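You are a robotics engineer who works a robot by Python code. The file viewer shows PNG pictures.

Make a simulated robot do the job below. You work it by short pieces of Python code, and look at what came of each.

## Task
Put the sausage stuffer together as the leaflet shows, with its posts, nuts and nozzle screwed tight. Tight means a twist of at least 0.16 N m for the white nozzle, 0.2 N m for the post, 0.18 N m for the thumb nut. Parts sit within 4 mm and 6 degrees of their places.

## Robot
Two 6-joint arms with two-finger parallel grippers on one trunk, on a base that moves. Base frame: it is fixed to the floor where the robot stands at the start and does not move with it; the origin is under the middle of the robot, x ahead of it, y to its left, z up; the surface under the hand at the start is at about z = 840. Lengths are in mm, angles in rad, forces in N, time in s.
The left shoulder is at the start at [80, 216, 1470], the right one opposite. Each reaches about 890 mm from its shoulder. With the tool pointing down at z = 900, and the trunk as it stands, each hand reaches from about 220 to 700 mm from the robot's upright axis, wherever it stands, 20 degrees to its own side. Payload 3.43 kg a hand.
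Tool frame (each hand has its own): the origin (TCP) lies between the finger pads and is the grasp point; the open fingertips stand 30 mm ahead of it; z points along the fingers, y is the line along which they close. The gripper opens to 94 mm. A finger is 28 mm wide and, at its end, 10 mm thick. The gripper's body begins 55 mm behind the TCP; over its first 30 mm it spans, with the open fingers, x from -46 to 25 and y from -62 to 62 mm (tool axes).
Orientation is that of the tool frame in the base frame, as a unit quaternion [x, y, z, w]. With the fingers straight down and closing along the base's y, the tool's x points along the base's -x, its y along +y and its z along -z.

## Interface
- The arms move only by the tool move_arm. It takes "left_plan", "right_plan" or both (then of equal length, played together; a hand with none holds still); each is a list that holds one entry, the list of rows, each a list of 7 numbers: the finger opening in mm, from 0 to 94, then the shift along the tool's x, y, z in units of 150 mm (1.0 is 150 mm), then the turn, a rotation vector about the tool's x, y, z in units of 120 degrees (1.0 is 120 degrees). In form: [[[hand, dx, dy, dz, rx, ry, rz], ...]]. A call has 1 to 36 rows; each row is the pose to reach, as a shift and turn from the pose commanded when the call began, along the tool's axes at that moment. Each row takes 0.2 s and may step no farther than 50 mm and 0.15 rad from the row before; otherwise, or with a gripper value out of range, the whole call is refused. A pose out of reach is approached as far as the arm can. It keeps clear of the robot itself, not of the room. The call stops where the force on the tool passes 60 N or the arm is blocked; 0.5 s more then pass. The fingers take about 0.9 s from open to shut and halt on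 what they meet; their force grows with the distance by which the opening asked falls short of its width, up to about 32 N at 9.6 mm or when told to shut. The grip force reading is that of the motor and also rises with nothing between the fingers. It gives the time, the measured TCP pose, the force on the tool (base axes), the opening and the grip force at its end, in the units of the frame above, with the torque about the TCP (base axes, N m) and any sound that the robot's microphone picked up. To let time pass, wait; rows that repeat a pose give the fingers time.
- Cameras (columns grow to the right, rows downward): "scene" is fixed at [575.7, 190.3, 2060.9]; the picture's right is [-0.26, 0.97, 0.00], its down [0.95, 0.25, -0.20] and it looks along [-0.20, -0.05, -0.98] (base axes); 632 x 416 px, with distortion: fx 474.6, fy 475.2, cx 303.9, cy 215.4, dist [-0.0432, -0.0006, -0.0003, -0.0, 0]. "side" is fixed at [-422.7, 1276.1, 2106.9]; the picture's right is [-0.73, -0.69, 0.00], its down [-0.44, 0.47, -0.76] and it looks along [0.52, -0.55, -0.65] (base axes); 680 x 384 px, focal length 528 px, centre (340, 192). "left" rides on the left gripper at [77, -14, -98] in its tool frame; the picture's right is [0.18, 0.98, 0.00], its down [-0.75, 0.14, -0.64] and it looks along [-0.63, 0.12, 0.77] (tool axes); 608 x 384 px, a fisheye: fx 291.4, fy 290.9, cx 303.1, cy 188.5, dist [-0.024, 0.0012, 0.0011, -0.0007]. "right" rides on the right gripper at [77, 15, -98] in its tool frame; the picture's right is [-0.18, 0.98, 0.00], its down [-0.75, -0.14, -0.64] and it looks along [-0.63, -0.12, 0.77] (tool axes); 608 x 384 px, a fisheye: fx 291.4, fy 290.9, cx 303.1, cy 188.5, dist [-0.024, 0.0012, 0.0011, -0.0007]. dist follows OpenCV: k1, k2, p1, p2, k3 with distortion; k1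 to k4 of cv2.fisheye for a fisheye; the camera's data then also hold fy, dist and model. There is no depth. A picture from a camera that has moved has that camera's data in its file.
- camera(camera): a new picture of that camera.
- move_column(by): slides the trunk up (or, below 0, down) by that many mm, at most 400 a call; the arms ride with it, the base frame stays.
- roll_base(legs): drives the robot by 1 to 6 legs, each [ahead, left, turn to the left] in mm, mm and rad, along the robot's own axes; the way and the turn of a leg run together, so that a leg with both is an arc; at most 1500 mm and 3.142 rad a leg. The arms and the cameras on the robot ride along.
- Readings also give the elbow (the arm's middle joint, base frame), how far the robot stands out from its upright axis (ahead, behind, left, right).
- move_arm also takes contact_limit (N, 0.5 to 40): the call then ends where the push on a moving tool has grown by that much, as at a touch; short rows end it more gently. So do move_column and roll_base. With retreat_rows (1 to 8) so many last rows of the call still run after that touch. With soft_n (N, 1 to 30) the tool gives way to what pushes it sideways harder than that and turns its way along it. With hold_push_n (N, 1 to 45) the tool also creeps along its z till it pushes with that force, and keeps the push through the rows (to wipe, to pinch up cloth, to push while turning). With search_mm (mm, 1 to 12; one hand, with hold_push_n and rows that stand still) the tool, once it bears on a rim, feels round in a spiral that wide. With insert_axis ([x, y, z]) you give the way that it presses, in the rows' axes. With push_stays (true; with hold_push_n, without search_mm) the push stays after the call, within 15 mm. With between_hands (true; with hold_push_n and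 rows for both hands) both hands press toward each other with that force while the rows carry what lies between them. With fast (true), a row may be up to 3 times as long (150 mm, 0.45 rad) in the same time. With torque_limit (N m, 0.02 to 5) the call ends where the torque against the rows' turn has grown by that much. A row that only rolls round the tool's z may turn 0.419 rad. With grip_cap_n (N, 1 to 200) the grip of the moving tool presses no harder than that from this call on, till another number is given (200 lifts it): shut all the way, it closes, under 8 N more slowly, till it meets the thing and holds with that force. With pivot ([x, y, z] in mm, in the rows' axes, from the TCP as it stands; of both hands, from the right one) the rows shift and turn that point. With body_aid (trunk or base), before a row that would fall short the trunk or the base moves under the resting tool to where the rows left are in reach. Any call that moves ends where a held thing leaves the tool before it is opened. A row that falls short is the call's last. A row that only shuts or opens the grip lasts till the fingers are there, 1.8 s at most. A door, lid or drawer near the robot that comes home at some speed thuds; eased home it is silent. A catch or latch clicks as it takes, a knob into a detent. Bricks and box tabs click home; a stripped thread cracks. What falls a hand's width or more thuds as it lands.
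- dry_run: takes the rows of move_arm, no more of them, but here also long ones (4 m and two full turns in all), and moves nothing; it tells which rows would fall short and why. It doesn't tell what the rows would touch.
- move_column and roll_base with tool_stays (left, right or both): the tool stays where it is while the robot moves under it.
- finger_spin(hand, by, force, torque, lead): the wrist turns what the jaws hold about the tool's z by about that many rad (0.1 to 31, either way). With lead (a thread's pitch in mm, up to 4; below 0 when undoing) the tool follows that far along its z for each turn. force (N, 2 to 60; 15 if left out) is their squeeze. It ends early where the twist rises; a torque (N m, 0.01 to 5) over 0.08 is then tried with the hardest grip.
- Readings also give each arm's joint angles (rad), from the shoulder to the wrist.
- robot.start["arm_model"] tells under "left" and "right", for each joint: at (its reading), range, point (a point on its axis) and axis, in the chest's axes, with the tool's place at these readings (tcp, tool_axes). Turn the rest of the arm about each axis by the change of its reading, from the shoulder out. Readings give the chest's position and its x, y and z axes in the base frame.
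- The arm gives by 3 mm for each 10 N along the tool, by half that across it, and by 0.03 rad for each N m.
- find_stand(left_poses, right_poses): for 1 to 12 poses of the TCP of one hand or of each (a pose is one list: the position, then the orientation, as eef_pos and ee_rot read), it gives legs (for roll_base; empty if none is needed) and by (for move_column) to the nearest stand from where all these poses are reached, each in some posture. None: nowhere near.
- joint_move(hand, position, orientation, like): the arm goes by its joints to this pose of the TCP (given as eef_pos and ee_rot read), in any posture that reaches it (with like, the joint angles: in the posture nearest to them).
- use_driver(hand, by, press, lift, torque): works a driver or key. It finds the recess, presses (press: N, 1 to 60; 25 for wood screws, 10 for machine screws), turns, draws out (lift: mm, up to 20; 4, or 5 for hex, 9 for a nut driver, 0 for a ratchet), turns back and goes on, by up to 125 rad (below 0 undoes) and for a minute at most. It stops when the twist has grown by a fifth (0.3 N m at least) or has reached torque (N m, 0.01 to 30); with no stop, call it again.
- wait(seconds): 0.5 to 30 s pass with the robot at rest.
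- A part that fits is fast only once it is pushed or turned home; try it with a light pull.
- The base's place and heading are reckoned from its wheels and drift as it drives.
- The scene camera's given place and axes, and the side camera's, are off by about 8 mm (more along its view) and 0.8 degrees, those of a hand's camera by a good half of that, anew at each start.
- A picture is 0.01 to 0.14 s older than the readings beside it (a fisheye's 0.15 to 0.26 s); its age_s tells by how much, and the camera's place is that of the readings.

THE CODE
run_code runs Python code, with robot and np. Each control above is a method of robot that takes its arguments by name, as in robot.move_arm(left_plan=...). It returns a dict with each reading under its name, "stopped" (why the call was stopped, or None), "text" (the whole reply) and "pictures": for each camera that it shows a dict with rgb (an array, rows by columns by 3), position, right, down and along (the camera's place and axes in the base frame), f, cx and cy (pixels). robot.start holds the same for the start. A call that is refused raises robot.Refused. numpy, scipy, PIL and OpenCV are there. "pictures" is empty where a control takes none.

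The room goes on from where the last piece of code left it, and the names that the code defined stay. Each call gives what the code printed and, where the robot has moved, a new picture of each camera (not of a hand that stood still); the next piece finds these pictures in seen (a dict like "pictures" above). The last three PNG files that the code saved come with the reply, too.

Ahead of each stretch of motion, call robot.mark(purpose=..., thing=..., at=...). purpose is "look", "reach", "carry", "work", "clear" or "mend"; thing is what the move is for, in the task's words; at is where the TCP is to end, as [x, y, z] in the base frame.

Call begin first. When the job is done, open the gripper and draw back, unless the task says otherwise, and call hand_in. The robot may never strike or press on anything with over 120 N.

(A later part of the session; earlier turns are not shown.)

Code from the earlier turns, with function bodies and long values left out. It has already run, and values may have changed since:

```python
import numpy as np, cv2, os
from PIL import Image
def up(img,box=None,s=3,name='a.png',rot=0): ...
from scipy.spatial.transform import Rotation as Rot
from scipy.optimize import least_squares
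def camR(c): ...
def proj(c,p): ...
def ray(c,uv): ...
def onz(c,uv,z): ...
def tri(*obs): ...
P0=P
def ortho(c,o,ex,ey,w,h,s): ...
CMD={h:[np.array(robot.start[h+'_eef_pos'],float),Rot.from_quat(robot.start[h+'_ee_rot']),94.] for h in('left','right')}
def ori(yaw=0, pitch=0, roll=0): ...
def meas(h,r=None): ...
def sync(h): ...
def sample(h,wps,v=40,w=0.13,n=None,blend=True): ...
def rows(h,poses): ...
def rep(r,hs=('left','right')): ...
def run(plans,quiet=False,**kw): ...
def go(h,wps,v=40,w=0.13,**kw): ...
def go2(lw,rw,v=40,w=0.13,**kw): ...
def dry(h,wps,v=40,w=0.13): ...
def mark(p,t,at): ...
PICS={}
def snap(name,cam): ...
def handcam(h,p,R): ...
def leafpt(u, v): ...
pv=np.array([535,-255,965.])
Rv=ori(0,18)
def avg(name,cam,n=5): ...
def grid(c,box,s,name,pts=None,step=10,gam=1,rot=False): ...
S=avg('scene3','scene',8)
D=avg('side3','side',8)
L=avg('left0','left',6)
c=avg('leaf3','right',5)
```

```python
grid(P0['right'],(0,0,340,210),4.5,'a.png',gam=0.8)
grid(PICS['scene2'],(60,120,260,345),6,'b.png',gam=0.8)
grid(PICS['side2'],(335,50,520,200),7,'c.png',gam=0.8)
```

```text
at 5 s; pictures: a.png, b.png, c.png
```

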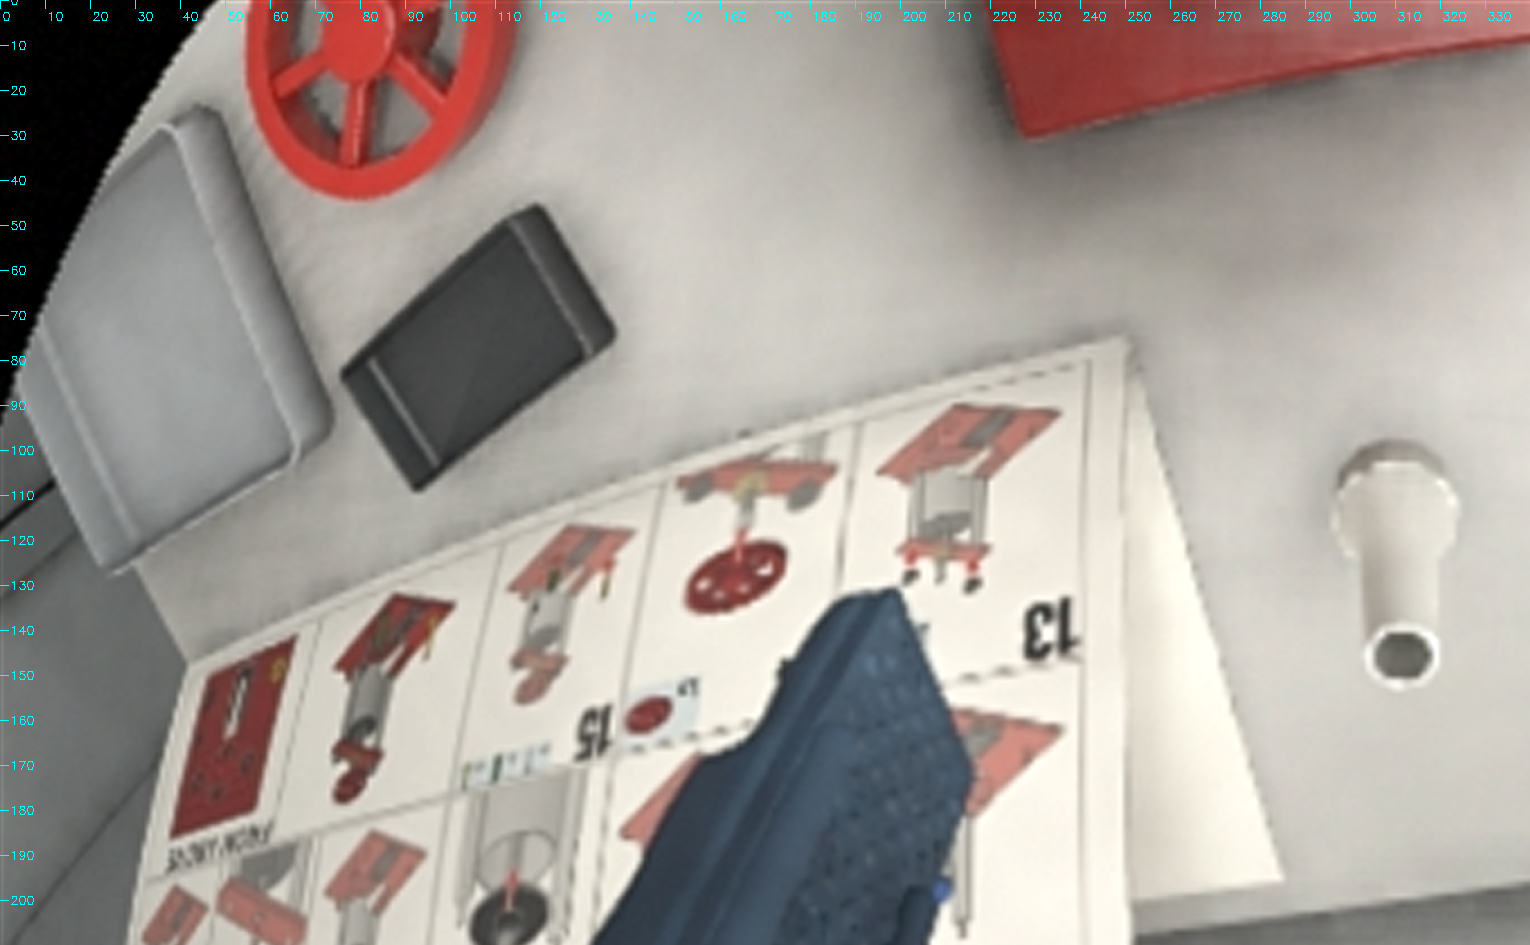

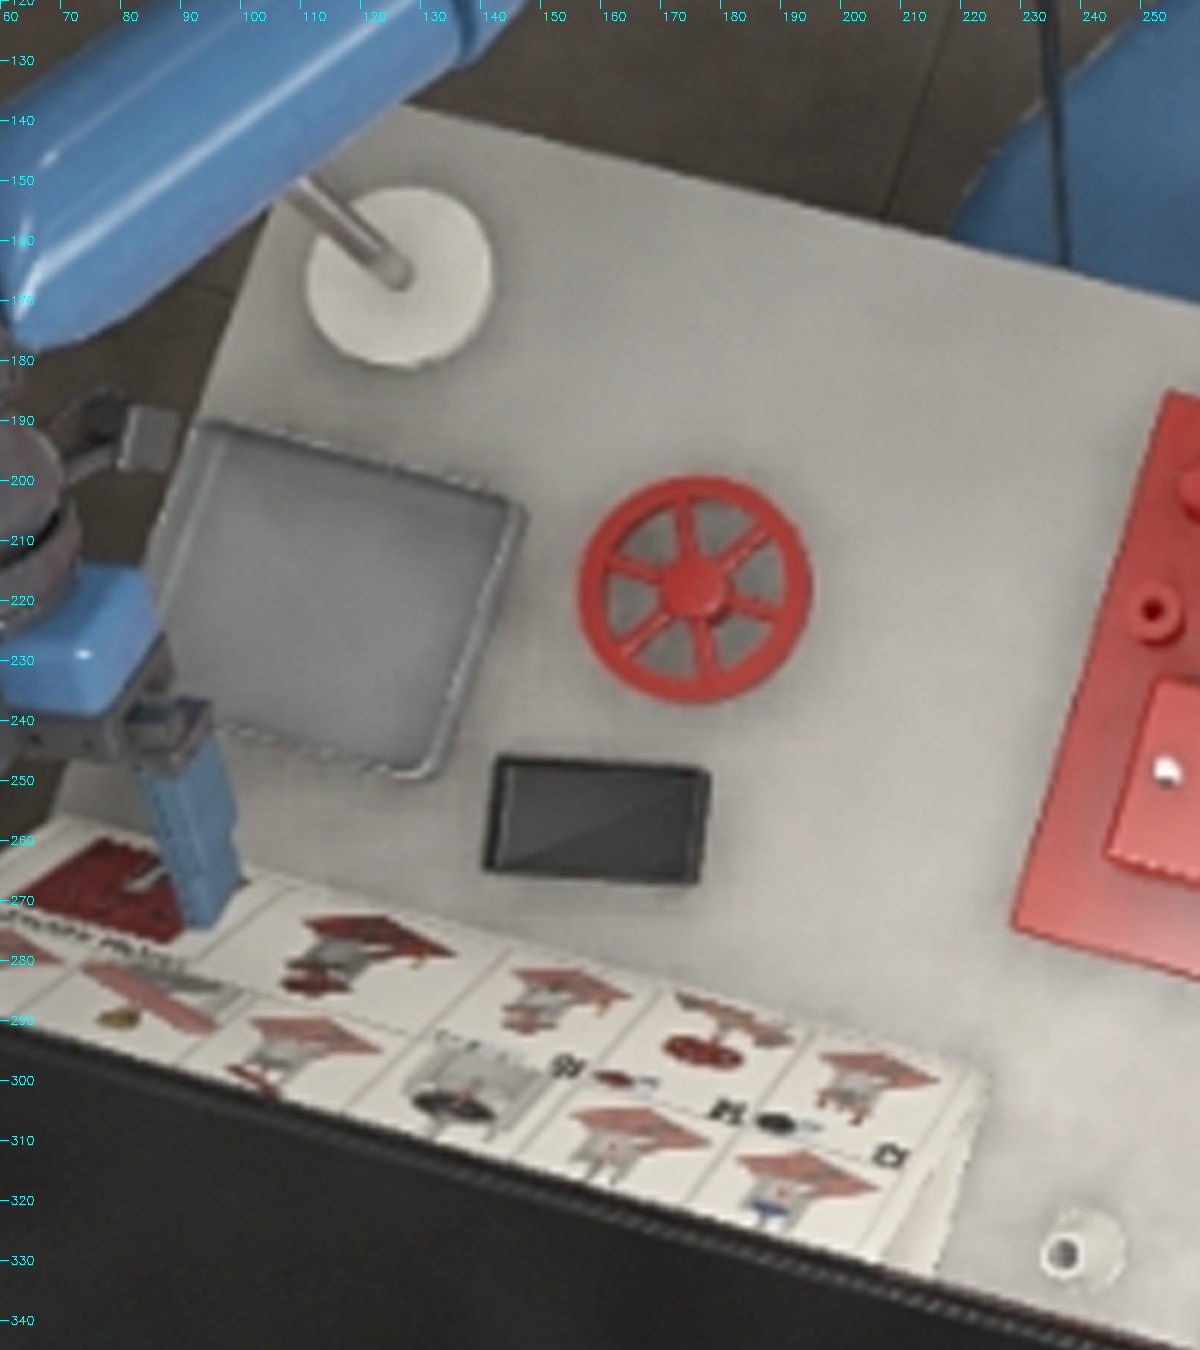

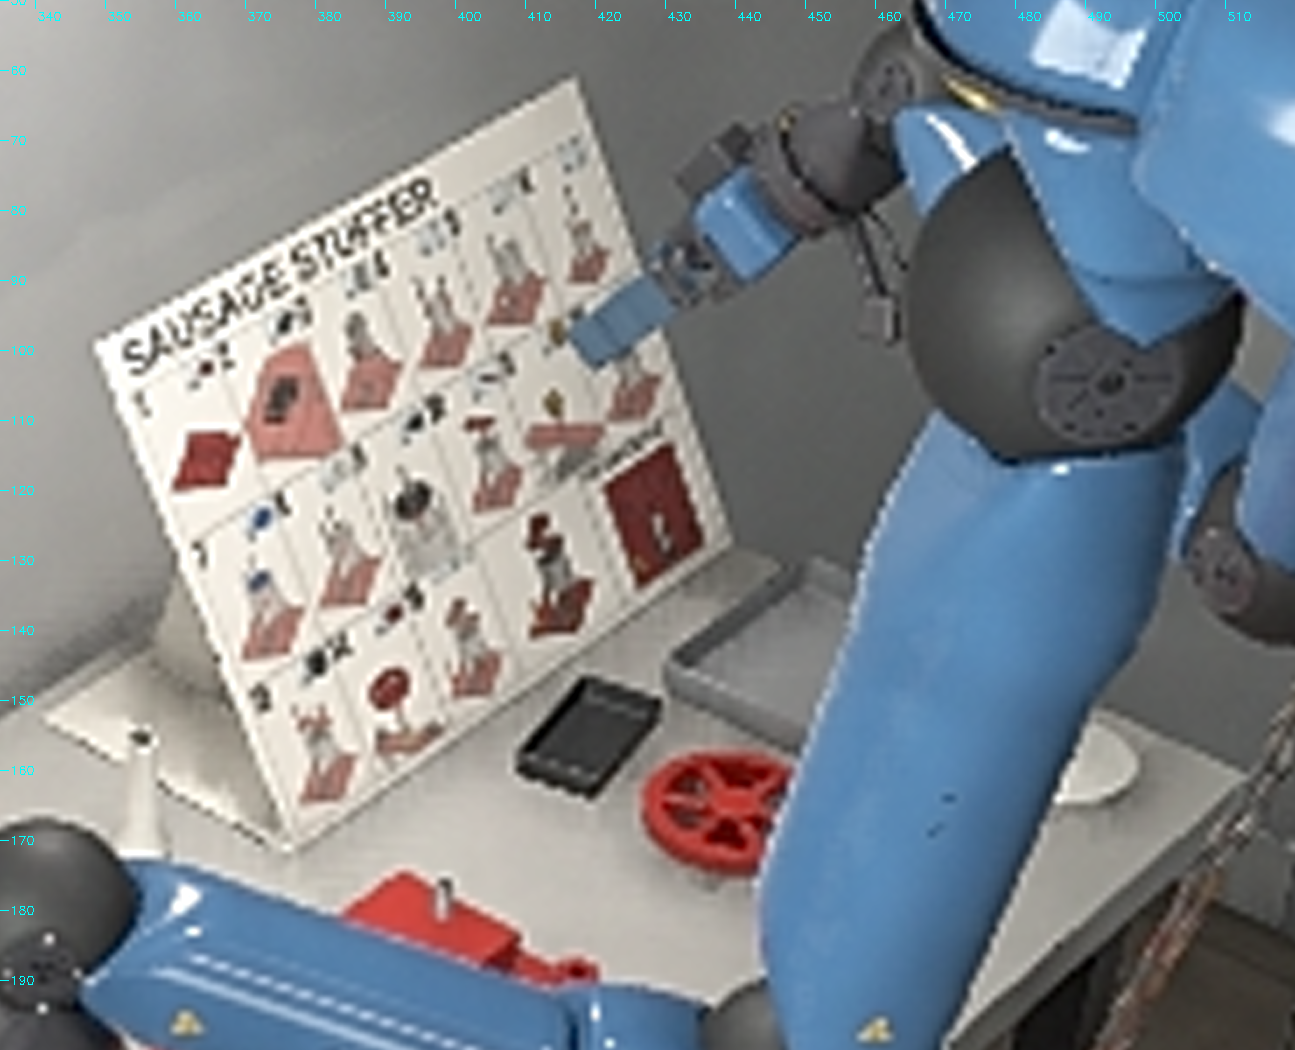

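```python
PICS['right0']=dict(P0['right']); PICS['S']=S; PICS['D']=D
KIND={'S':'scene','D':'side','left0':'left','right0':'right','leaf1':'right','leaf2':'right','leaf3':'right'}
OBS=[]
def add(pic,sig=0.6,**kw):
    for k,uv in kw.items(): OBS.append((pic,k,np.array(uv,float),sig))
add('S',0.4,bNR=(254.8,184.8),bNL=(345.6,209.0),bFL=(323.3,299.3),bFR=(228.4,274.3),studR=(254.3,248.0),studL=(310.0,262.8),sock=(252.1,221.6),pegY=(331.4,220.2),
 pNL=(320.3,251.4),pFL=(312.5,279.8),pFR=(244.5,262.0),bush=(396.7,225.1),lid=(370.9,257.3),white=(411.6,268.7),blue=(442.1,289.0),nutA=(406,295.6),
 post1=(445.4,317.9),post2=(472,325.3),barN=(435.9,355.3),barC=(429.9,383.9),earR=(334.1,362.3),wNR=(363.6,205),wFR=(337.4,304.3),wFL=(457.6,339),
 tNR=(142.8,245.8),tNL=(178,248),tFL=(176.2,267),tFR=(140.5,264.7),wheel=(175.3,217.8),noz=(237.2,328.8))
add('D',0.5,bush=(371.4,257.3),nutB=(359.3,268.4),lid=(358,232.7),white=(335.1,248.6),blue=(309.1,264.3),nutA=(319.6,243.3),yel=(327.6,266.6),wa1=(339.1,288),wa2=(328.3,296.6),
 post1=(294.4,213.9),post2=(279.3,224.3),barN=(270.4,244.9),barC=(256.6,235),wNR=(398.4,253.4),wNL=(330,309.6),wFL=(270.9,262.7),bNL=(401,240.3),pegY=(396.4,224.9),studR=(398.6,176.1),
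 noz=(355.1,155.4),cyl=(286.4,182.3),sock=(417.1,188.6),earR=(305.4,201.1),pFR=(392.6,174.6),lBL=(376.1,171.4),lBR=(440,127.9),lTR=(417.3,61),lF=(341.3,152.7),tFR=(418.3,146.7),tNR=(429.4,149.6),tFL=(408.9,157.9))
add('left0',0.7,bush=(203.2,11.4),lid=(147.2,122.2),studL=(37.8,178),pegY=(49.2,54.6),bFL=(110.6,195),bNL=(81.6,2.4),pNL=(46.4,140),pFL=(65,193.6),noz=(36,259.2),lBL=(25.2,196),lF=(61,259.6),
 nutB=(274.6,18.6),white=(258.6,139.6),blue=(348.6,167.2),nutA=(258.2,186.6),wa1=(390.4,41.4),wa2=(435.8,57.6),yel=(418.2,119.6),wNL=(463,34),barN=(328,257.4))
add('right0',0.7,earR=(486.7,107.8),barC=(589,101.8),bFL=(451.3,5),wFR=(475.5,8),cyl=(564.2,160.3),bFR=(228.4,30.7),noz=(311.6,145.8),lBL=(250.7,75.1),lF=(285.3,195.8),
 tFR=(92.7,109.3),tNR=(75.8,83.3),tFL=(131.1,79.6),tNL=(112.9,47.8),wheel=(78.2,7.8),lBR=(41.8,147.5),lTR=(23,318))
add('leaf3',0.8,tFR=(327,48.5),tFL=(446,19.5),lBR=(129,115))
# leaflet features by matching rectified views
o=leafpt(0,0); ex=np.array([0,-1.,0]); ey=-np.array([0.41,0,0.912]); sc=2.5
gm=np.zeros((384,608),np.uint8)
cv2.fillPoly(gm,[np.array([(85,384),(95,240),(150,160),(190,122),(225,160),(210,240),(400,205),(385,88),(425,90),(520,195),(560,384)])],255)
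sift=cv2.SIFT_create(); F={}
for n in['right0','leaf1','leaf2','leaf3']:
    c=PICS[n]; im=ortho(c,o-20*ex-20*ey,ex,ey,470,340,sc)
    m=ortho(dict(c,rgb=255-gm),o-20*ex-20*ey,ex,ey,470,340,sc); m=cv2.erode((m>200).astype(np.uint8)*255,np.ones((21,21),np.uint8))
    F[n]=(cv2.cvtColor(im,cv2.COLOR_RGB2GRAY),m)
def l2px(n,xy): return proj(PICS[n],o+(xy[0]/sc-20)*ex+(xy[1]/sc-20)*ey)[0]
cnt=0
for gx in range(110,1100,80):
  for gy in range(150,780,80):
    ok=[n for n in F if F[n][1][gy-30:gy+30,gx-30:gx+30].min()>0]
    if len(ok)<2: continue
    ref=[n for n in['leaf1','leaf2','leaf3'] if n in ok][0]
    T=cv2.GaussianBlur(F[ref][0],(0,0),1.5)[gy-30:gy+31,gx-30:gx+31]
    if T.std()<18: continue
    got=[]
    for n in ok:
        if n==ref: continue
        R_=cv2.matchTemplate(cv2.GaussianBlur(F[n][0],(0,0),1.5)[gy-70:gy+71,gx-70:gx+71],T,cv2.TM_CCOEFF_NORMED)
        _,mv,_,ml=cv2.minMaxLoc(R_)
        if mv>0.88: got.append((n,(gx+ml[0]-40,gy+ml[1]-40)))
    if got:
        cnt+=1
        for n,xy in got+[(ref,(gx,gy))]: OBS.append((n,'lf%d'%cnt,l2px(n,xy),0.6))
print(cnt)
CAL={k:np.zeros(6) for k in('scene','side','left','right')}
PD={}
def corr(c,kind,d=None,pd=None):
    d=CAL[kind] if d is None else d
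    M=camR(c); U,_,Vt=np.linalg.svd(M); M=U@Vt
    M2=M@Rot.from_rotvec(d[3:]).as_matrix(); pos=c['position']+M@d[:3]
    if pd is not None: M2=Rot.from_rotvec(pd[3:]).as_matrix()@M2; pos=pos+pd[:3]
    return dict(c,position=pos,right=M2[:,0],down=M2[:,1],along=M2[:,2])
def C(n): return corr(PICS[n],KIND[n],None,PD.get(n))
PTS={}; PRI=[]
def BA(show=True,thr=2.5):
    from scipy.sparse import lil_matrix
    names=sorted({o[1] for o in OBS if sum(1 for q in OBS if q[1]==o[1])>=2})
    ob=[o for o in OBS if o[1] in names]; kinds=list(CAL); pics=sorted({o[0] for o in ob}); hp=[p for p in pics if KIND[p] in('left','right')]
    for n in names:
        if n not in PTS: PTS[n]=tri(*[(C(o[0]),o[2]) for o in ob if o[1]==n])[0]
    x0=np.concatenate([CAL[k] for k in kinds]+[PD.get(p,np.zeros(6)) for p in hp]+[PTS[n] for n in names]); off=24+6*len(hp)
    by={p:[o for o in ob if o[0]==p] for p in pics}
    ix={p:[names.index(o[1]) for o in by[p]] for p in pics}; uv={p:np.array([o[2] for o in by[p]]) for p in pics}; sg={p:np.array([o[3] for o in by[p]])[:,None] for p in pics}
    def f(x):
        X=x[off:].reshape(-1,3); res=[]
        for p in pics:
            k=kinds.index(KIND[p]); c=corr(PICS[p],KIND[p],x[6*k:6*k+6],x[24+6*hp.index(p):30+6*hp.index(p)] if p in hp else None)
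            res.append(((proj(c,X[ix[p]])-uv[p])/sg[p]).ravel())
        for k,kk in enumerate(kinds):
            s=[8,8,12,.014,.014,.014] if kk in('scene','side') else [3,3,3,.007,.007,.007]
            res.append(x[6*k:6*k+6]/s)
        for i in range(len(hp)): res.append(x[24+6*i:30+6*i]/[.6,.6,.6,.002,.002,.002])
        Pd={n:X[i] for i,n in enumerate(names)}; cal={kk:x[6*k:6*k+6] for k,kk in enumerate(kinds)}
        for g in PRI: res.append(np.atleast_1d(g(Pd,cal)).ravel())
        return np.concatenate(res)
    xs=np.ones_like(x0); xs[:off]=np.tile([1,1,1,.003,.003,.003],off//6)
    s=least_squares(f,x0,loss='soft_l1',f_scale=1.5,x_scale=xs,max_nfev=30); x=s.x
    cov=np.sqrt(np.diag(np.linalg.pinv(s.jac.T@s.jac,1e-14)))
    for k,kk in enumerate(kinds):
        CAL[kk]=x[6*k:6*k+6]
        if show: print(kk,CAL[kk][:3],np.degrees(CAL[kk][3:]),'+-',cov[6*k:6*k+3],np.degrees(cov[6*k+3:6*k+6]))
    for i,p in enumerate(hp): PD[p]=x[24+6*i:30+6*i]
    global SD; SD={}
    for i,n in enumerate(names): PTS[n]=x[off+3*i:off+3*i+3]; SD[n]=cov[off+3*i:off+3*i+3]
    for o_ in ob:
        e=proj(C(o_[0]),PTS[o_[1]])[0]-o_[2]
        if np.abs(e).max()>thr*o_[3]: print('  res',o_[0],o_[1],e)
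    print('cost',round(s.cost,1),len(s.fun))
def show(*ns):
    for n in (ns or [n for n in PTS if not n.startswith('lf')]): print(n,PTS[n].round(1),SD[n].round(1))
BA(); show()
```

```text
55
scene [ 5.4  -2.77 -4.36] [0.58 0.39 0.16] +- [6.47 6.12 4.29] [0.3  0.29 0.16]
side [ 1.75 -0.25  4.81] [0.19 0.24 0.43] +- [5.61 5.99 7.74] [0.19 0.17 0.23]
left [ 0.12  0.22 -2.36] [-0.15  0.05 -0.03] +- [2.37 2.14 2.15] [0.29 0.24 0.2 ]
right [0.98 5.85 4.46] [-0.29  0.2  -0.16] +- [2.4  1.97 1.49] [0.31 0.16 0.16]
  res right0 lf6 [-0.07  1.93]
  res right0 lf42 [  0.39 -11.01]
  res right0 lf49 [ 1.53 -0.66]
cost 60.7 512
bFL [511.4 236.5 856.5] [2.3 2.5 2.5]
bFR [510.7 -10.3 858.7] [ 2.2  3.6 10.1]
bNL [269.2 236.2 855.8] [2.3 2.5 2.6]
barC [643.3 541.  853.6] [2.9 2.9 3.1]
barN [573.6 540.8 853.6] [2.8 2.8 2.9]
blue [411.5 520.4 864.8] [2.6 2.7 2.8]
bush [282.4 373.2 873.4] [2.3 2.5 2.8]
cyl [670.7 368.9 960.7] [2.7 3.  2.6]
earR [653.4 301.9 846.2] [2.6 2.6 3. ]
lBL [572.   -2.3 846.5] [2.5 2.9 3.3]
lBR [ 570.2 -424.8  845.2] [3.  4.7 4. ]
lF [760.9  -2.3 846.4] [4.1 3.2 3.9]
lTR [ 723.2 -428.7 1106.2] [4.4 8.2 2.9]
lid [381.3 326.2 882.9] [2.3 2.4 2.5]
noz [632.   56.6 927.3] [2.3 2.6 2.5]
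nutA [450.5 434.8 867.6] [2.5 2.5 2.6]
nutB [284.1 428.3 866.4] [2.5 2.5 3.7]
pFL [475.1 198.9 903. ] [2.2 2.5 2.5]
pFR [475.   25.9 901.7] [2.2 2.7 3.3]
pNL [401.1 199.1 901.9] [2.2 2.5 2.4]
pegY [313.8 207.3 879.9] [2.2 2.5 2.4]
post1 [ 490.7  499.1 1015.3] [2.5 2.6 2.9]
post2 [ 491.7  559.7 1013.4] [2.6 2.7 2.9]
sock [370.3  13.8 886.4] [2.2 2.7 3.2]
studL [438.5 182.6 922.2] [2.1 2.5 2.4]
studR [437.8  42.4 924. ] [2.1 2.7 3.2]
tFL [ 528.4 -148.   858.1] [2.  2.7 2.2]
tFR [ 546.3 -235.9  857.3] [2.1 2.7 2.3]
tNL [ 480.4 -154.6  863.4] [2.1 3.4 4.2]
tNR [ 498.8 -245.6  858.1] [2.2 3.4 3.2]
wFL [520.8 588.3 845.7] [2.9 3.  3.3]
wFR [514.1 274.8 848. ] [2.3 2.7 3.7]
wNL [253.4 593.1 846.9] [2.8 3.  3. ]
wNR [245.  280.2 846.4] [2.5 2.6 3.1]
wa1 [283.1 523.2 858.3] [2.6 2.7 3.1]
wa2 [284.2 568.3 857.8] [2.7 2.9 3. ]
wheel [ 407.4 -184.5  866.6] [2.2 3.5 4.1]
white [383.9 430.9 885.5] [2.4 2.5 2.6]
yel [318.4 532.8 934.3] [2.5 2.7 2.8]
at 5 s; pictures: none, as the robot has not moved
```

```python
OBS[:]=[o for o in OBS if not(o[0]=='right0' and o[1]=='lf42')]
c=PICS['leaf3']
a=grid(c,(95,115,235,295),5.5,None,gam=0.55); b=grid(c,(360,85,520,285),5.5,None,gam=0.55)
im=np.zeros((max(a.shape[0],b.shape[0]),a.shape[1]+b.shape[1],3),np.uint8); im[:a.shape[0],:a.shape[1]]=a; im[:b.shape[0],a.shape[1]:]=b
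Image.fromarray(im).save('a.png'); print(a.shape)
c=PICS['left0']
a=grid(c,(85,100,245,300),5.5,None,gam=0.55); b=grid(c,(370,130,510,310),5.5,None,gam=0.55)
im=np.zeros((max(a.shape[0],b.shape[0]),a.shape[1]+b.shape[1],3),np.uint8); im[:a.shape[0],:a.shape[1]]=a; im[:b.shape[0],a.shape[1]:]=b
Image.fromarray(im).save('b.png'); print(a.shape)
```

```text
(990, 770, 3)
(1100, 880, 3)
at 5 s; pictures: a.png, b.png
```

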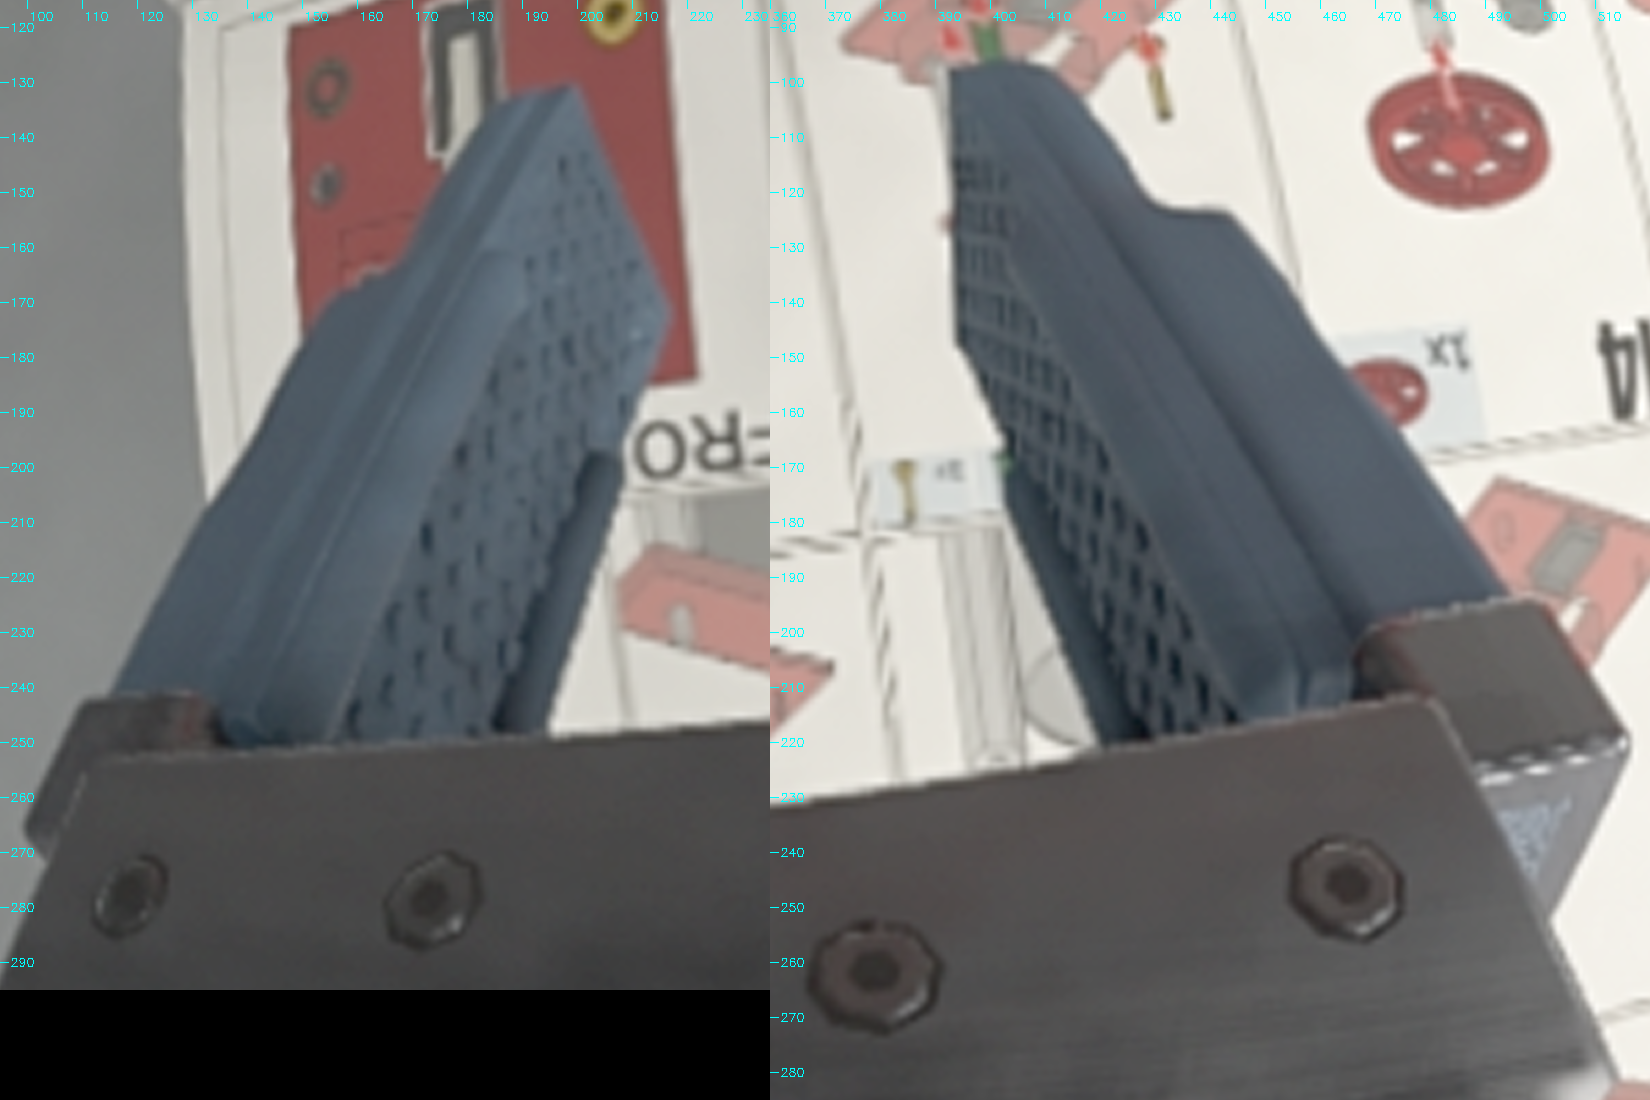

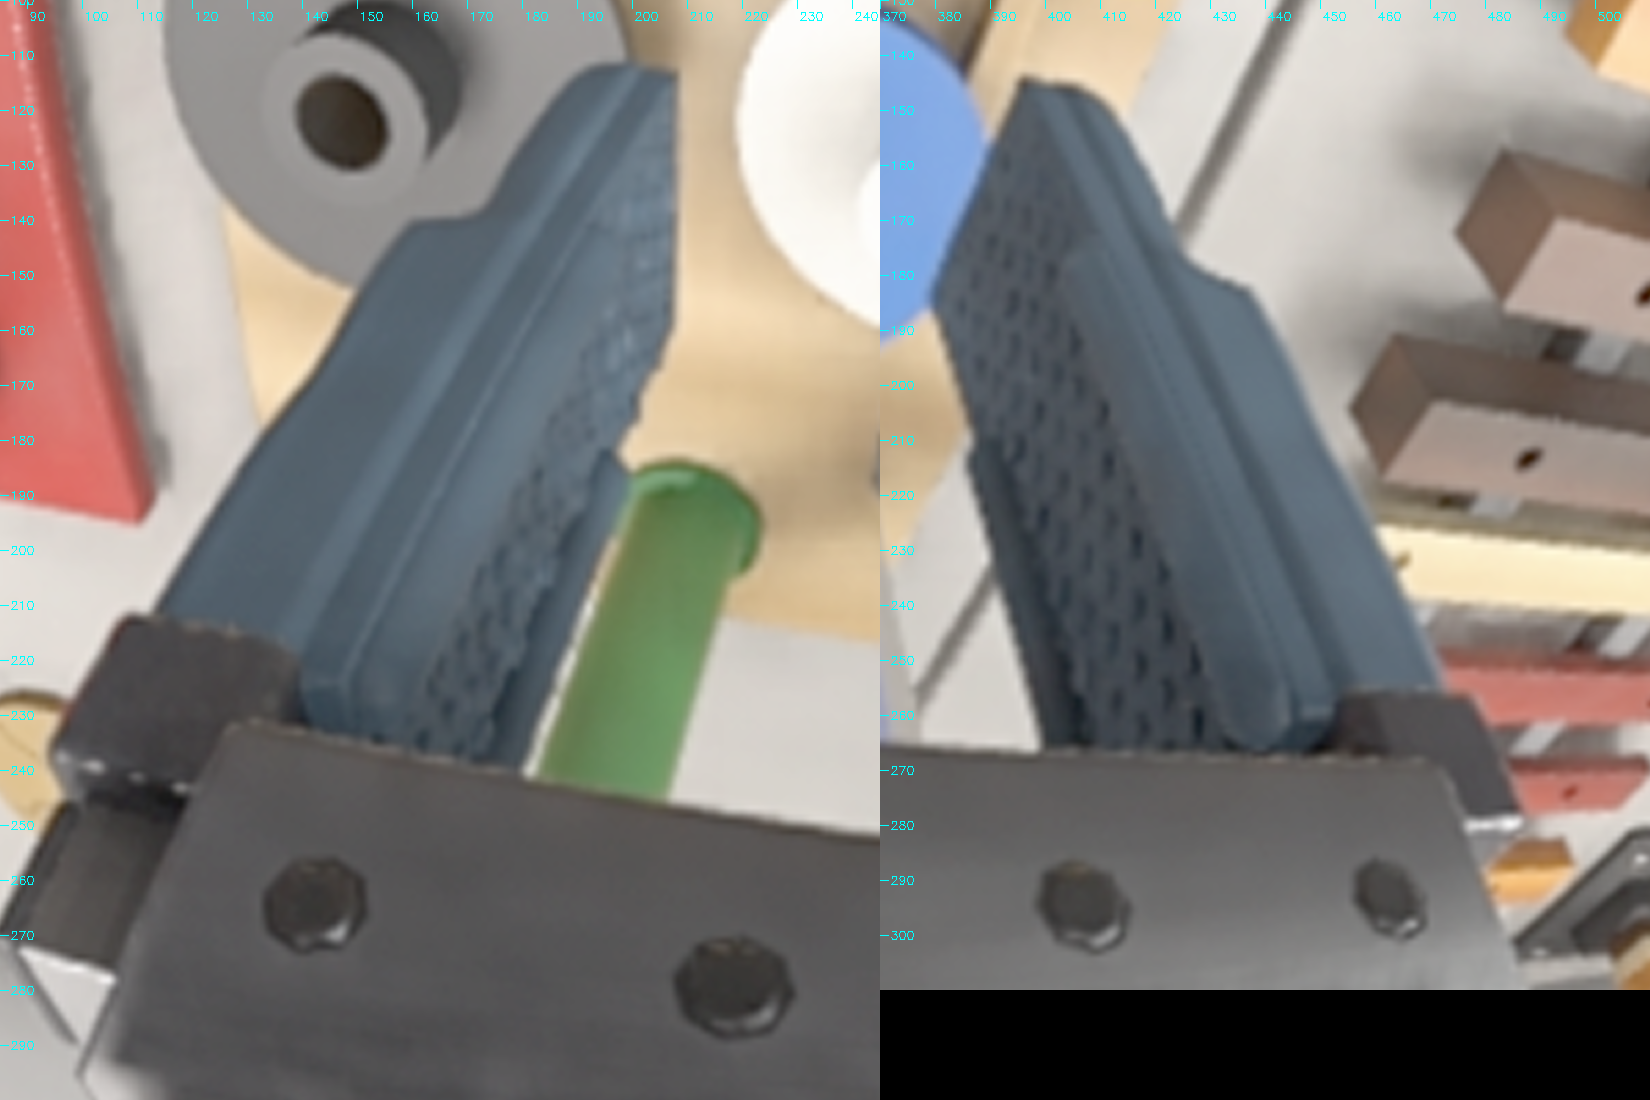

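```python
def toolcam(h,c,tcp):
    p,R=tcp; return dict(c,position=R.inv().apply(c['position']-p),**{k:R.inv().apply(c[k]) for k in('right','down','along')})
for h,n in(('right','leaf3'),('left','left0')):
    t=toolcam(h,PICS[n],PICS[n]['tcp']); print(h,t['position'],t['right'].round(4).tolist(),t['along'].round(4).tolist())
    t=toolcam(h,P0[h],meas(h,robot.start)); print(h,t['position'],t['right'].round(4).tolist(),t['along'].round(4).tolist())
print(PICS['left0']['position'],PICS['left0']['tcp'][0],P0['left']['position'],robot.start['left_eef_pos'])
r=robot.camera(camera='left'); print(r['text'])
```

```text
right [ 76.63  12.66 -98.03] [-0.1852, 0.9828, -0.0018] [-0.6329, -0.1179, 0.7651]
right [ 76.8  14.7 -97.9] [-0.1839, 0.9829, -0.0003] [-0.6307, -0.1177, 0.7671]
left [ 77.11 -14.5  -95.65] [0.1848, 0.9828, -0.001] [-0.6276, 0.1187, 0.7695]
left [ 77.11 -14.4  -95.65] [0.1848, 0.9828, -0.0011] [-0.6278, 0.1188, 0.7693]
[ 257.2  444.8 1094.8] [334.5 459.3 999.3] [ 256.9  444.6 1095.2] [334.2, 459.0, 999.7]
taken
at 5 s; pictures: none, as the robot has not moved
```

```python
def nomcam(h):
    s=1 if h=='right' else -1
    r_=np.array([-0.1843*s,0.9829,0]); r_/=np.linalg.norm(r_); a=np.array([-0.6300,-0.1181*s,0.7676]); a-=r_*(a@r_); a/=np.linalg.norm(a)
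    return dict(P0[h],position=np.array([77,14.5*s,-98.]),right=r_,along=a,down=np.cross(a,r_))
def tcp_from_cam(c,h):
    n=nomcam(h); R=Rot.from_matrix(camR(c)@camR(n).T); return c['position']-R.apply(n['position']),R
for n in['right0','leaf1','leaf2','leaf3','left0']:
    p,R=tcp_from_cam(PICS[n],KIND[n]); print(n,p,R.as_matrix()[:,2].round(4).tolist(),PD[n][:3],np.degrees(PD[n][3:]))
PICS['TR']=nomcam('right'); PICS['TL']=nomcam('left'); KIND['TR']='right'; KIND['TL']='left'
add('TR',0.7,g_tnm=(199.5,130.6),g_tfm=(217,172.8),g_s2m=(118.6,277.7),g_s1m=(173.4,278.5),g_tnp=(392.5,97.5),g_tfp=(393.8,147.4),g_s1p=(379.3,261.7),g_s2p=(464.9,246.1),g_rm=(111,253.5),g_rp=(481.1,211.9))
add('TL',0.7,g_tnm=(208.1,113.1),g_tfm=(207.7,159.1),g_s2m=(142.1,263.6),g_s1m=(218.3,279.1),g_tnp=(396.2,143.8),g_tfp=(379.5,184.4),g_s1p=(406.9,294),g_s2p=(462.4,293.1),g_rm=(126.8,231.3),g_rp=(472.4,269.1))
def gpri(P,cal):
    m=np.array([1,-1,1]); r=[]
    for a in('g_tn','g_tf','g_s1','g_s2','g_r'): r+=list((P[a+'m']-P[a+'p']*m)/0.15)
    r+=[(P['g_tnp'][0]+P['g_tfp'][0])/0.3,(P['g_tnp'][2]-30)/0.7,(P['g_tfp'][2]-P['g_tnp'][2])/0.3,(P['g_tnp'][1]-47)/0.7,(P['g_tfp'][1]-P['g_tnp'][1])/0.2]
    r+=list((P['g_s1p']-P['g_s2p'])[[0,2]]/0.15)
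    return np.array(r)
PRI[:]=[gpri]
import inspect
src_ok=True
BA(); show(); print(PD['TL'],PD['TR'])
```

```text
right0 [ 550.59   60.85 1073.36] [0.0009, 0.0002, -1.0] [ 0.42  0.08 -0.25] [ 0.04 -0.03  0.02]
leaf1 [ 566.01 -112.36 1069.59] [0.6324, 0.116, -0.7659] [-0.26 -0.06  0.19] [-0.02 -0.02 -0.01]
leaf2 [ 576.64 -312.03 1067.66] [0.6489, 0.1163, -0.752] [ 0.2   0.27 -0.12] [ 0.04  0.01 -0.02]
leaf3 [ 534.81 -257.7   965.35] [0.312, -0.0029, -0.9501] [-0.26 -0.3   0.1 ] [-0.05  0.02  0.02]
left0 [334.09 459.38 996.72] [-0.001, 0.0004, -1.0] [-0.05 -0.    0.07] [ 0.   -0.01  0.  ]
scene [ 7.41 -1.9  -2.66] [0.6  0.35 0.07] +- [6.45 6.01 2.81] [0.29 0.29 0.12]
side [1.87 0.97 4.65] [0.14 0.22 0.34] +- [5.26 5.43 5.65] [0.17 0.17 0.18]
left [ 1.02 -1.67 -0.66] [-0.06  0.16 -0.01] +- [0.7  0.93 1.47] [0.23 0.15 0.12]
right [2.22 3.37 5.23] [-0.35  0.23 -0.21] +- [0.7  0.87 1.33] [0.23 0.14 0.11]
  res right0 lf6 [-0.07  2.07]
  res right0 lf49 [ 1.54 -0.66]
cost 37.9 582
bFL [510.8 237.9 853.7] [1.6 1.  2.1]
bFR [511.7 -10.7 850.4] [1.6 2.2 8. ]
bNL [268.7 237.2 853.2] [1.4 1.3 2.2]
barC [642.4 542.8 851. ] [2.  1.6 2.7]
barN [572.7 542.4 850.9] [1.9 1.4 2.3]
blue [410.6 521.7 862.2] [1.6 1.3 2.3]
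bush [281.7 374.3 871. ] [1.3 1.1 2.5]
cyl [669.8 370.9 958.2] [2.1 1.9 2.2]
earR [652.8 303.6 843.5] [1.9 1.3 2.6]
lBL [571.9  -1.  843.3] [2.  1.5 2.9]
lBR [ 570.8 -424.1  842.5] [2.7 3.8 3.6]
lF [761.5  -0.9 843. ] [3.5 1.8 3.4]
lTR [ 722.8 -425.6 1104.4] [4.1 7.  2.4]
lid [380.7 327.4 880.3] [1.5 1.1 2.1]
noz [632.   58.1 924.2] [1.7 1.1 2.1]
nutA [449.7 436.2 864.9] [1.7 1.1 2.2]
nutB [283.3 429.4 864. ] [1.4 1.1 3.5]
pFL [474.7 200.2 900.1] [1.6 1.3 2.1]
pFR [474.9  27.1 899. ] [1.7 1.5 3. ]
pNL [400.7 200.3 899.2] [1.5 1.3 2.1]
pegY [313.4 208.3 877.3] [1.4 1.3 2.1]
post1 [ 489.9  500.6 1012.9] [1.8 1.4 2.6]
post2 [ 490.8  561.2 1011. ] [1.8 1.5 2.6]
sock [370.2  14.8 883.9] [1.6 1.5 3. ]
studL [438.1 183.8 919.4] [1.5 1.3 2. ]
studR [437.7  43.5 921.5] [1.6 1.5 3. ]
tFL [ 528.5 -146.7  855.5] [1.5 1.1 1.6]
tFR [ 546.5 -234.6  854.8] [1.7 1.1 1.8]
tNL [ 480.5 -153.7  860.4] [1.7 2.3 3.9]
tNR [ 499.1 -244.8  855.3] [1.7 2.2 2.9]
wFL [519.8 589.9 843. ] [1.9 1.7 3. ]
wFR [513.5 276.2 845.4] [1.6 1.4 3.3]
wNL [252.3 594.3 844.5] [1.5 1.7 2.5]
wNR [244.4 281.2 843.9] [1.6 1.3 2.8]
wa1 [282.2 524.4 855.9] [1.5 1.4 2.8]
wa2 [283.3 569.4 855.4] [1.5 1.6 2.5]
wheel [ 407.4 -183.7  863.7] [1.8 2.5 3.8]
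white [383.1 432.2 883. ] [1.5 1.  2.2]
yel [317.6 533.9 931.8] [1.4 1.5 2.4]
g_rm [ 24.3 -47.5 -56.8] [0.9 0.9 1.2]
g_rp [ 24.3  47.5 -56.8] [0.9 0.9 1.2]
g_s1m [ 24.6 -21.8 -65.1] [1.  0.4 1.2]
g_s1p [ 24.6  21.8 -65.1] [1.  0.4 1.2]
g_s2m [ 24.6 -39.7 -65.1] [1.  0.8 1.2]
g_s2p [ 24.6  39.7 -65.1] [1.  0.8 1.2]
g_tfm [-14.  -48.5  29.4] [0.3 0.5 0.8]
g_tfp [-14.   48.5  29.4] [0.3 0.5 0.8]
g_tnm [ 14.  -48.4  29.5] [0.3 0.5 0.8]
g_tnp [14.  48.4 29.5] [0.3 0.5 0.8]
[ 0.05 -0.    0.24 -0.    0.    0.  ] [ 0.09  0.02  0.09  0.   -0.    0.  ]
at 5 s; pictures: none, as the robot has not moved
```

```python
print([onz(C('S'),uv,855).round(1) for uv in[(288.3,196.3),(309.5,201),(300,237.3),(278.7,231.7)]])
pv=np.array([513.5,-195,925.]); Rv=ori(-78.5)
mark('reach','drip tray',(513.5,-195,877))
r=go('right',[((520,-215,950),ori(-45,6),82),(pv,Rv,70)],v=30,w=0.14)
c=avg('tray1','right',3); KIND['tray1']='right'
print(tcp_from_cam(c,'right')[0])
grid(c,(150,0,500,260),4,'a.png',proj(C('tray1'),[PTS[n] for n in('tFL','tFR','tNL','tNR')]),gam=0.6)
```

```text
[array([275.4,  83.3, 855. ]), array([273.4, 140.4, 855. ]), array([373. , 141.1, 855. ]), array([372.9,  84.1, 855. ])]
t 8.4 stopped: None
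  right [ 514.9 -196.6  925. ] z [-0.003, -0.003, -1.0] yaw -78.6 F [1.0, 0.3, 0.1] M [0.0, 0.0, -0.01] w 70.2 gf 0.0 q [-0.047, 0.222, 0.0, 1.487, -0.003, -1.71, 1.417]
  > right joints allow a turn about the tool's z of: [1.571, -4.363]
[ 513.67 -196.49  926.12]
at 8 s; pictures: scene, right, side, a.png
```

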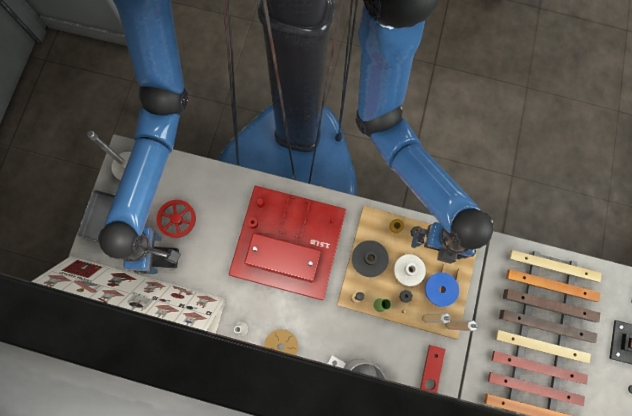

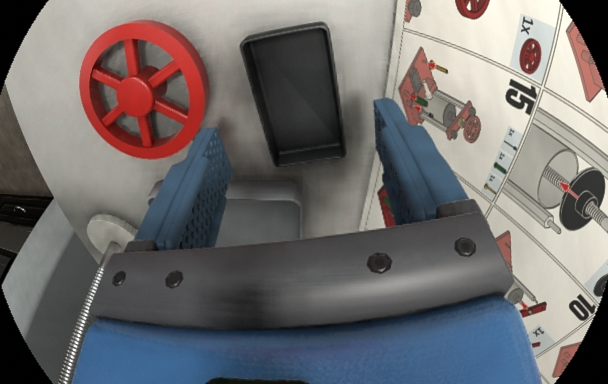

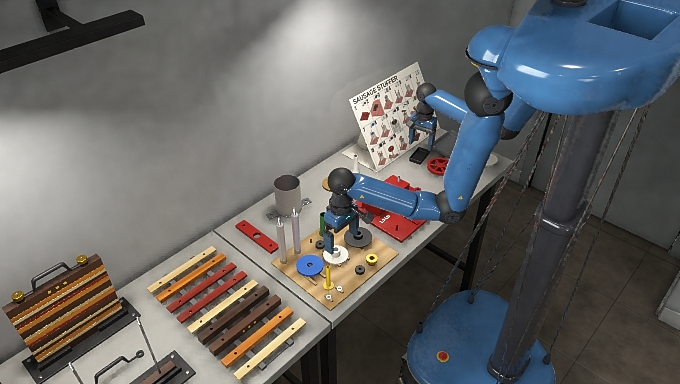

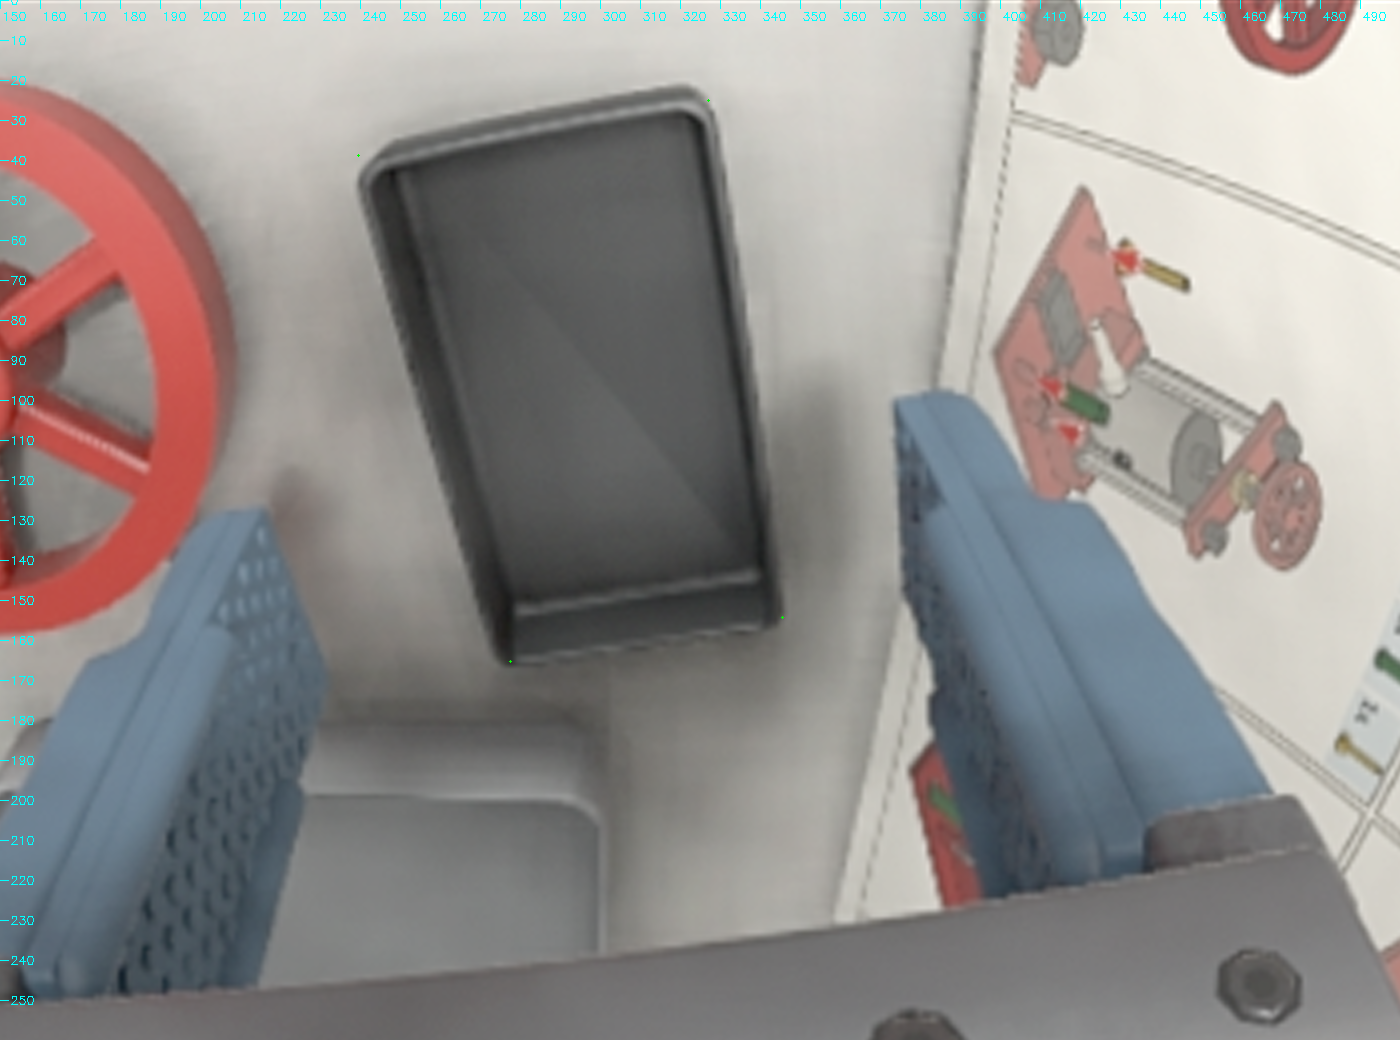

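```python
def here(n,h=None):
    h=h or KIND[n]; p,R=tcp_from_cam(PICS[n],h); d=PD.get(n)
    if d is not None:
        cp=PICS[n]['position']; Q=Rot.from_rotvec(d[3:]); p=cp+d[:3]+Q.apply(p-cp); R=Q*R
    return p,R
LOG=[]
def lg(h,n=None):
    p,R=meas(h); e=[p-CMD[h][0],np.degrees((R*CMD[h][1].inv()).as_rotvec())]
    if n: q,Q=here(n); e+=[q-CMD[h][0],np.degrees((Q*CMD[h][1].inv()).as_rotvec())]
    print('read-cmd / cam-cmd',*e)
add('tray1',1.0,tFL=(326.5,24.5),tNL=(239,43),tNR=(275.5,166.5),tFR=(345,156.5),wheel=(135,94))
BA(); show('tFL','tFR','tNL','tNR','wheel'); lg('right','tray1')
T=np.array([onz(C('tray1'),uv,855.5) for uv in[(326.5,24.5),(239,43),(275.5,166.5),(345,156.5)]]); print(T,T.mean(0))
d=(T[0]+T[1]-T[2]-T[3])/2; ang=np.degrees(np.arctan2(d[1],d[0])); print(np.linalg.norm(d),ang,np.linalg.norm((T[0]+T[3]-T[1]-T[2])/2))
```

```text
scene [ 8.04 -2.43 -2.66] [0.59 0.32 0.1 ] +- [6.45 6.02 2.59] [0.29 0.29 0.11]
side [1.15 1.05 4.57] [0.14 0.25 0.33] +- [5.14 5.34 5.5 ] [0.17 0.16 0.18]
left [ 0.98 -1.6  -0.81] [-0.04  0.15 -0.  ] +- [0.7  0.9  1.18] [0.22 0.15 0.12]
right [2.36 3.46 5.09] [-0.31  0.2  -0.23] +- [0.61 0.85 1.  ] [0.2  0.13 0.1 ]
  res right0 lf6 [-0.07  2.15]
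  res right0 lf49 [ 1.56 -0.67]
cost 43.7 598
tFL [ 528.3 -146.5  855.6] [0.8 0.8 1.5]
tFR [ 546.  -234.8  855.7] [0.9 0.9 1.6]
tNL [ 479.6 -156.3  857.2] [0.9 1.2 2.5]
tNR [ 498.2 -244.7  856.2] [0.9 1.9 2.6]
wheel [ 407.5 -182.7  863.4] [1.2 1.5 2.2]
read-cmd / cam-cmd [ 1.4 -1.6  0. ] [-0.18  0.15 -0.05] [ 0.27 -1.45  1.01] [-0.36  0.13 -0.02]
[[ 528.28 -146.24  855.5 ]
 [ 479.05 -157.12  855.5 ]
 [ 497.83 -245.49  855.5 ]
 [ 546.28 -235.71  855.5 ]] [ 512.86 -196.14  855.5 ]
90.79936709515101 101.6856935169471 49.92183053730101
at 8 s; pictures: none, as the robot has not moved
```

```python
def seat(n,h=None):
    h=h or KIND[n]; CMD[h][0],CMD[h][1]=here(n,h)
seat('tray1')
Rv=ori(-78.3)
mark('reach','drip tray',(512.9,-196.1,877))
r=go('right',[((512.9,-196.1,890),Rv,62,20),((512.9,-196.1,877),Rv,60,8),(None,None,43),(None,None,43),(None,None,43)])
c=avg('tray2','right',2); KIND['tray2']='right'; lg('right','tray2')
if r['right_grip_width']>45 and r['right_grip_force']>5:
    mark('carry','drip tray',(323,112,889))
    r=go('right',[((508,-192,925),Rv,None,20),((440,-110,975),ori(-55)),((335,40,975),ori(-14)),((318,112,940),ori(0),None,30)],v=42,w=0.14)
    c=avg('tray3','right',4); KIND['tray3']='right'; lg('right','tray3')
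    grid(c,(100,0,520,260),3.6,'a.png',proj(C('tray3'),[PTS[n] for n in('bNL','pegY','sock','pNL','studL','studR')]),gam=0.7)
    grid(PICS['tray2'],(150,0,500,260),4,'b.png',gam=0.6)
```

```text
t 10.6 stopped: None
  right [ 514.4 -196.5  875.8] z [0.003, 0.007, -1.0] yaw -78.2 F [0.3, 0.0, -0.5] M [-0.01, 0.01, 0.0] w 50.3 gf 19.4 q [-0.045, 0.225, 0.0, 1.325, 0.005, -1.546, 1.41]
  > left_mean force: [-0.08, 0.19, -0.1]
  > right_mean force: [0.06, 0.03, -0.05]
  > right joints allow a turn about the tool's z of: [1.571, -4.363]
read-cmd / cam-cmd [ 1.5 -0.4 -1.2] [ 0.43 -0.2   0.07] [ 1.38  1.17 -1.5 ] [ 0.3  -0.15  0.15]
t 14.2 stopped: None
  right [318.7 112.5 940.6] z [-0.002, 0.008, -1.0] yaw -0.1 F [0.9, 0.1, -0.1] M [0.0, 0.0, 0.0] w 50.3 gf 19.0 q [-0.941, 0.138, 0.0, 1.642, 0.005, -1.775, 0.946]
  > right joints allow a turn about the tool's z of: [1.92, -3.84]
read-cmd / cam-cmd [0.7 0.5 0.6] [ 0.46  0.11 -0.11] [-0.09  0.3  -0.45] [ 0.36 -0.03 -0.16]
at 14 s; pictures: scene, right, side, a.png, b.png
```

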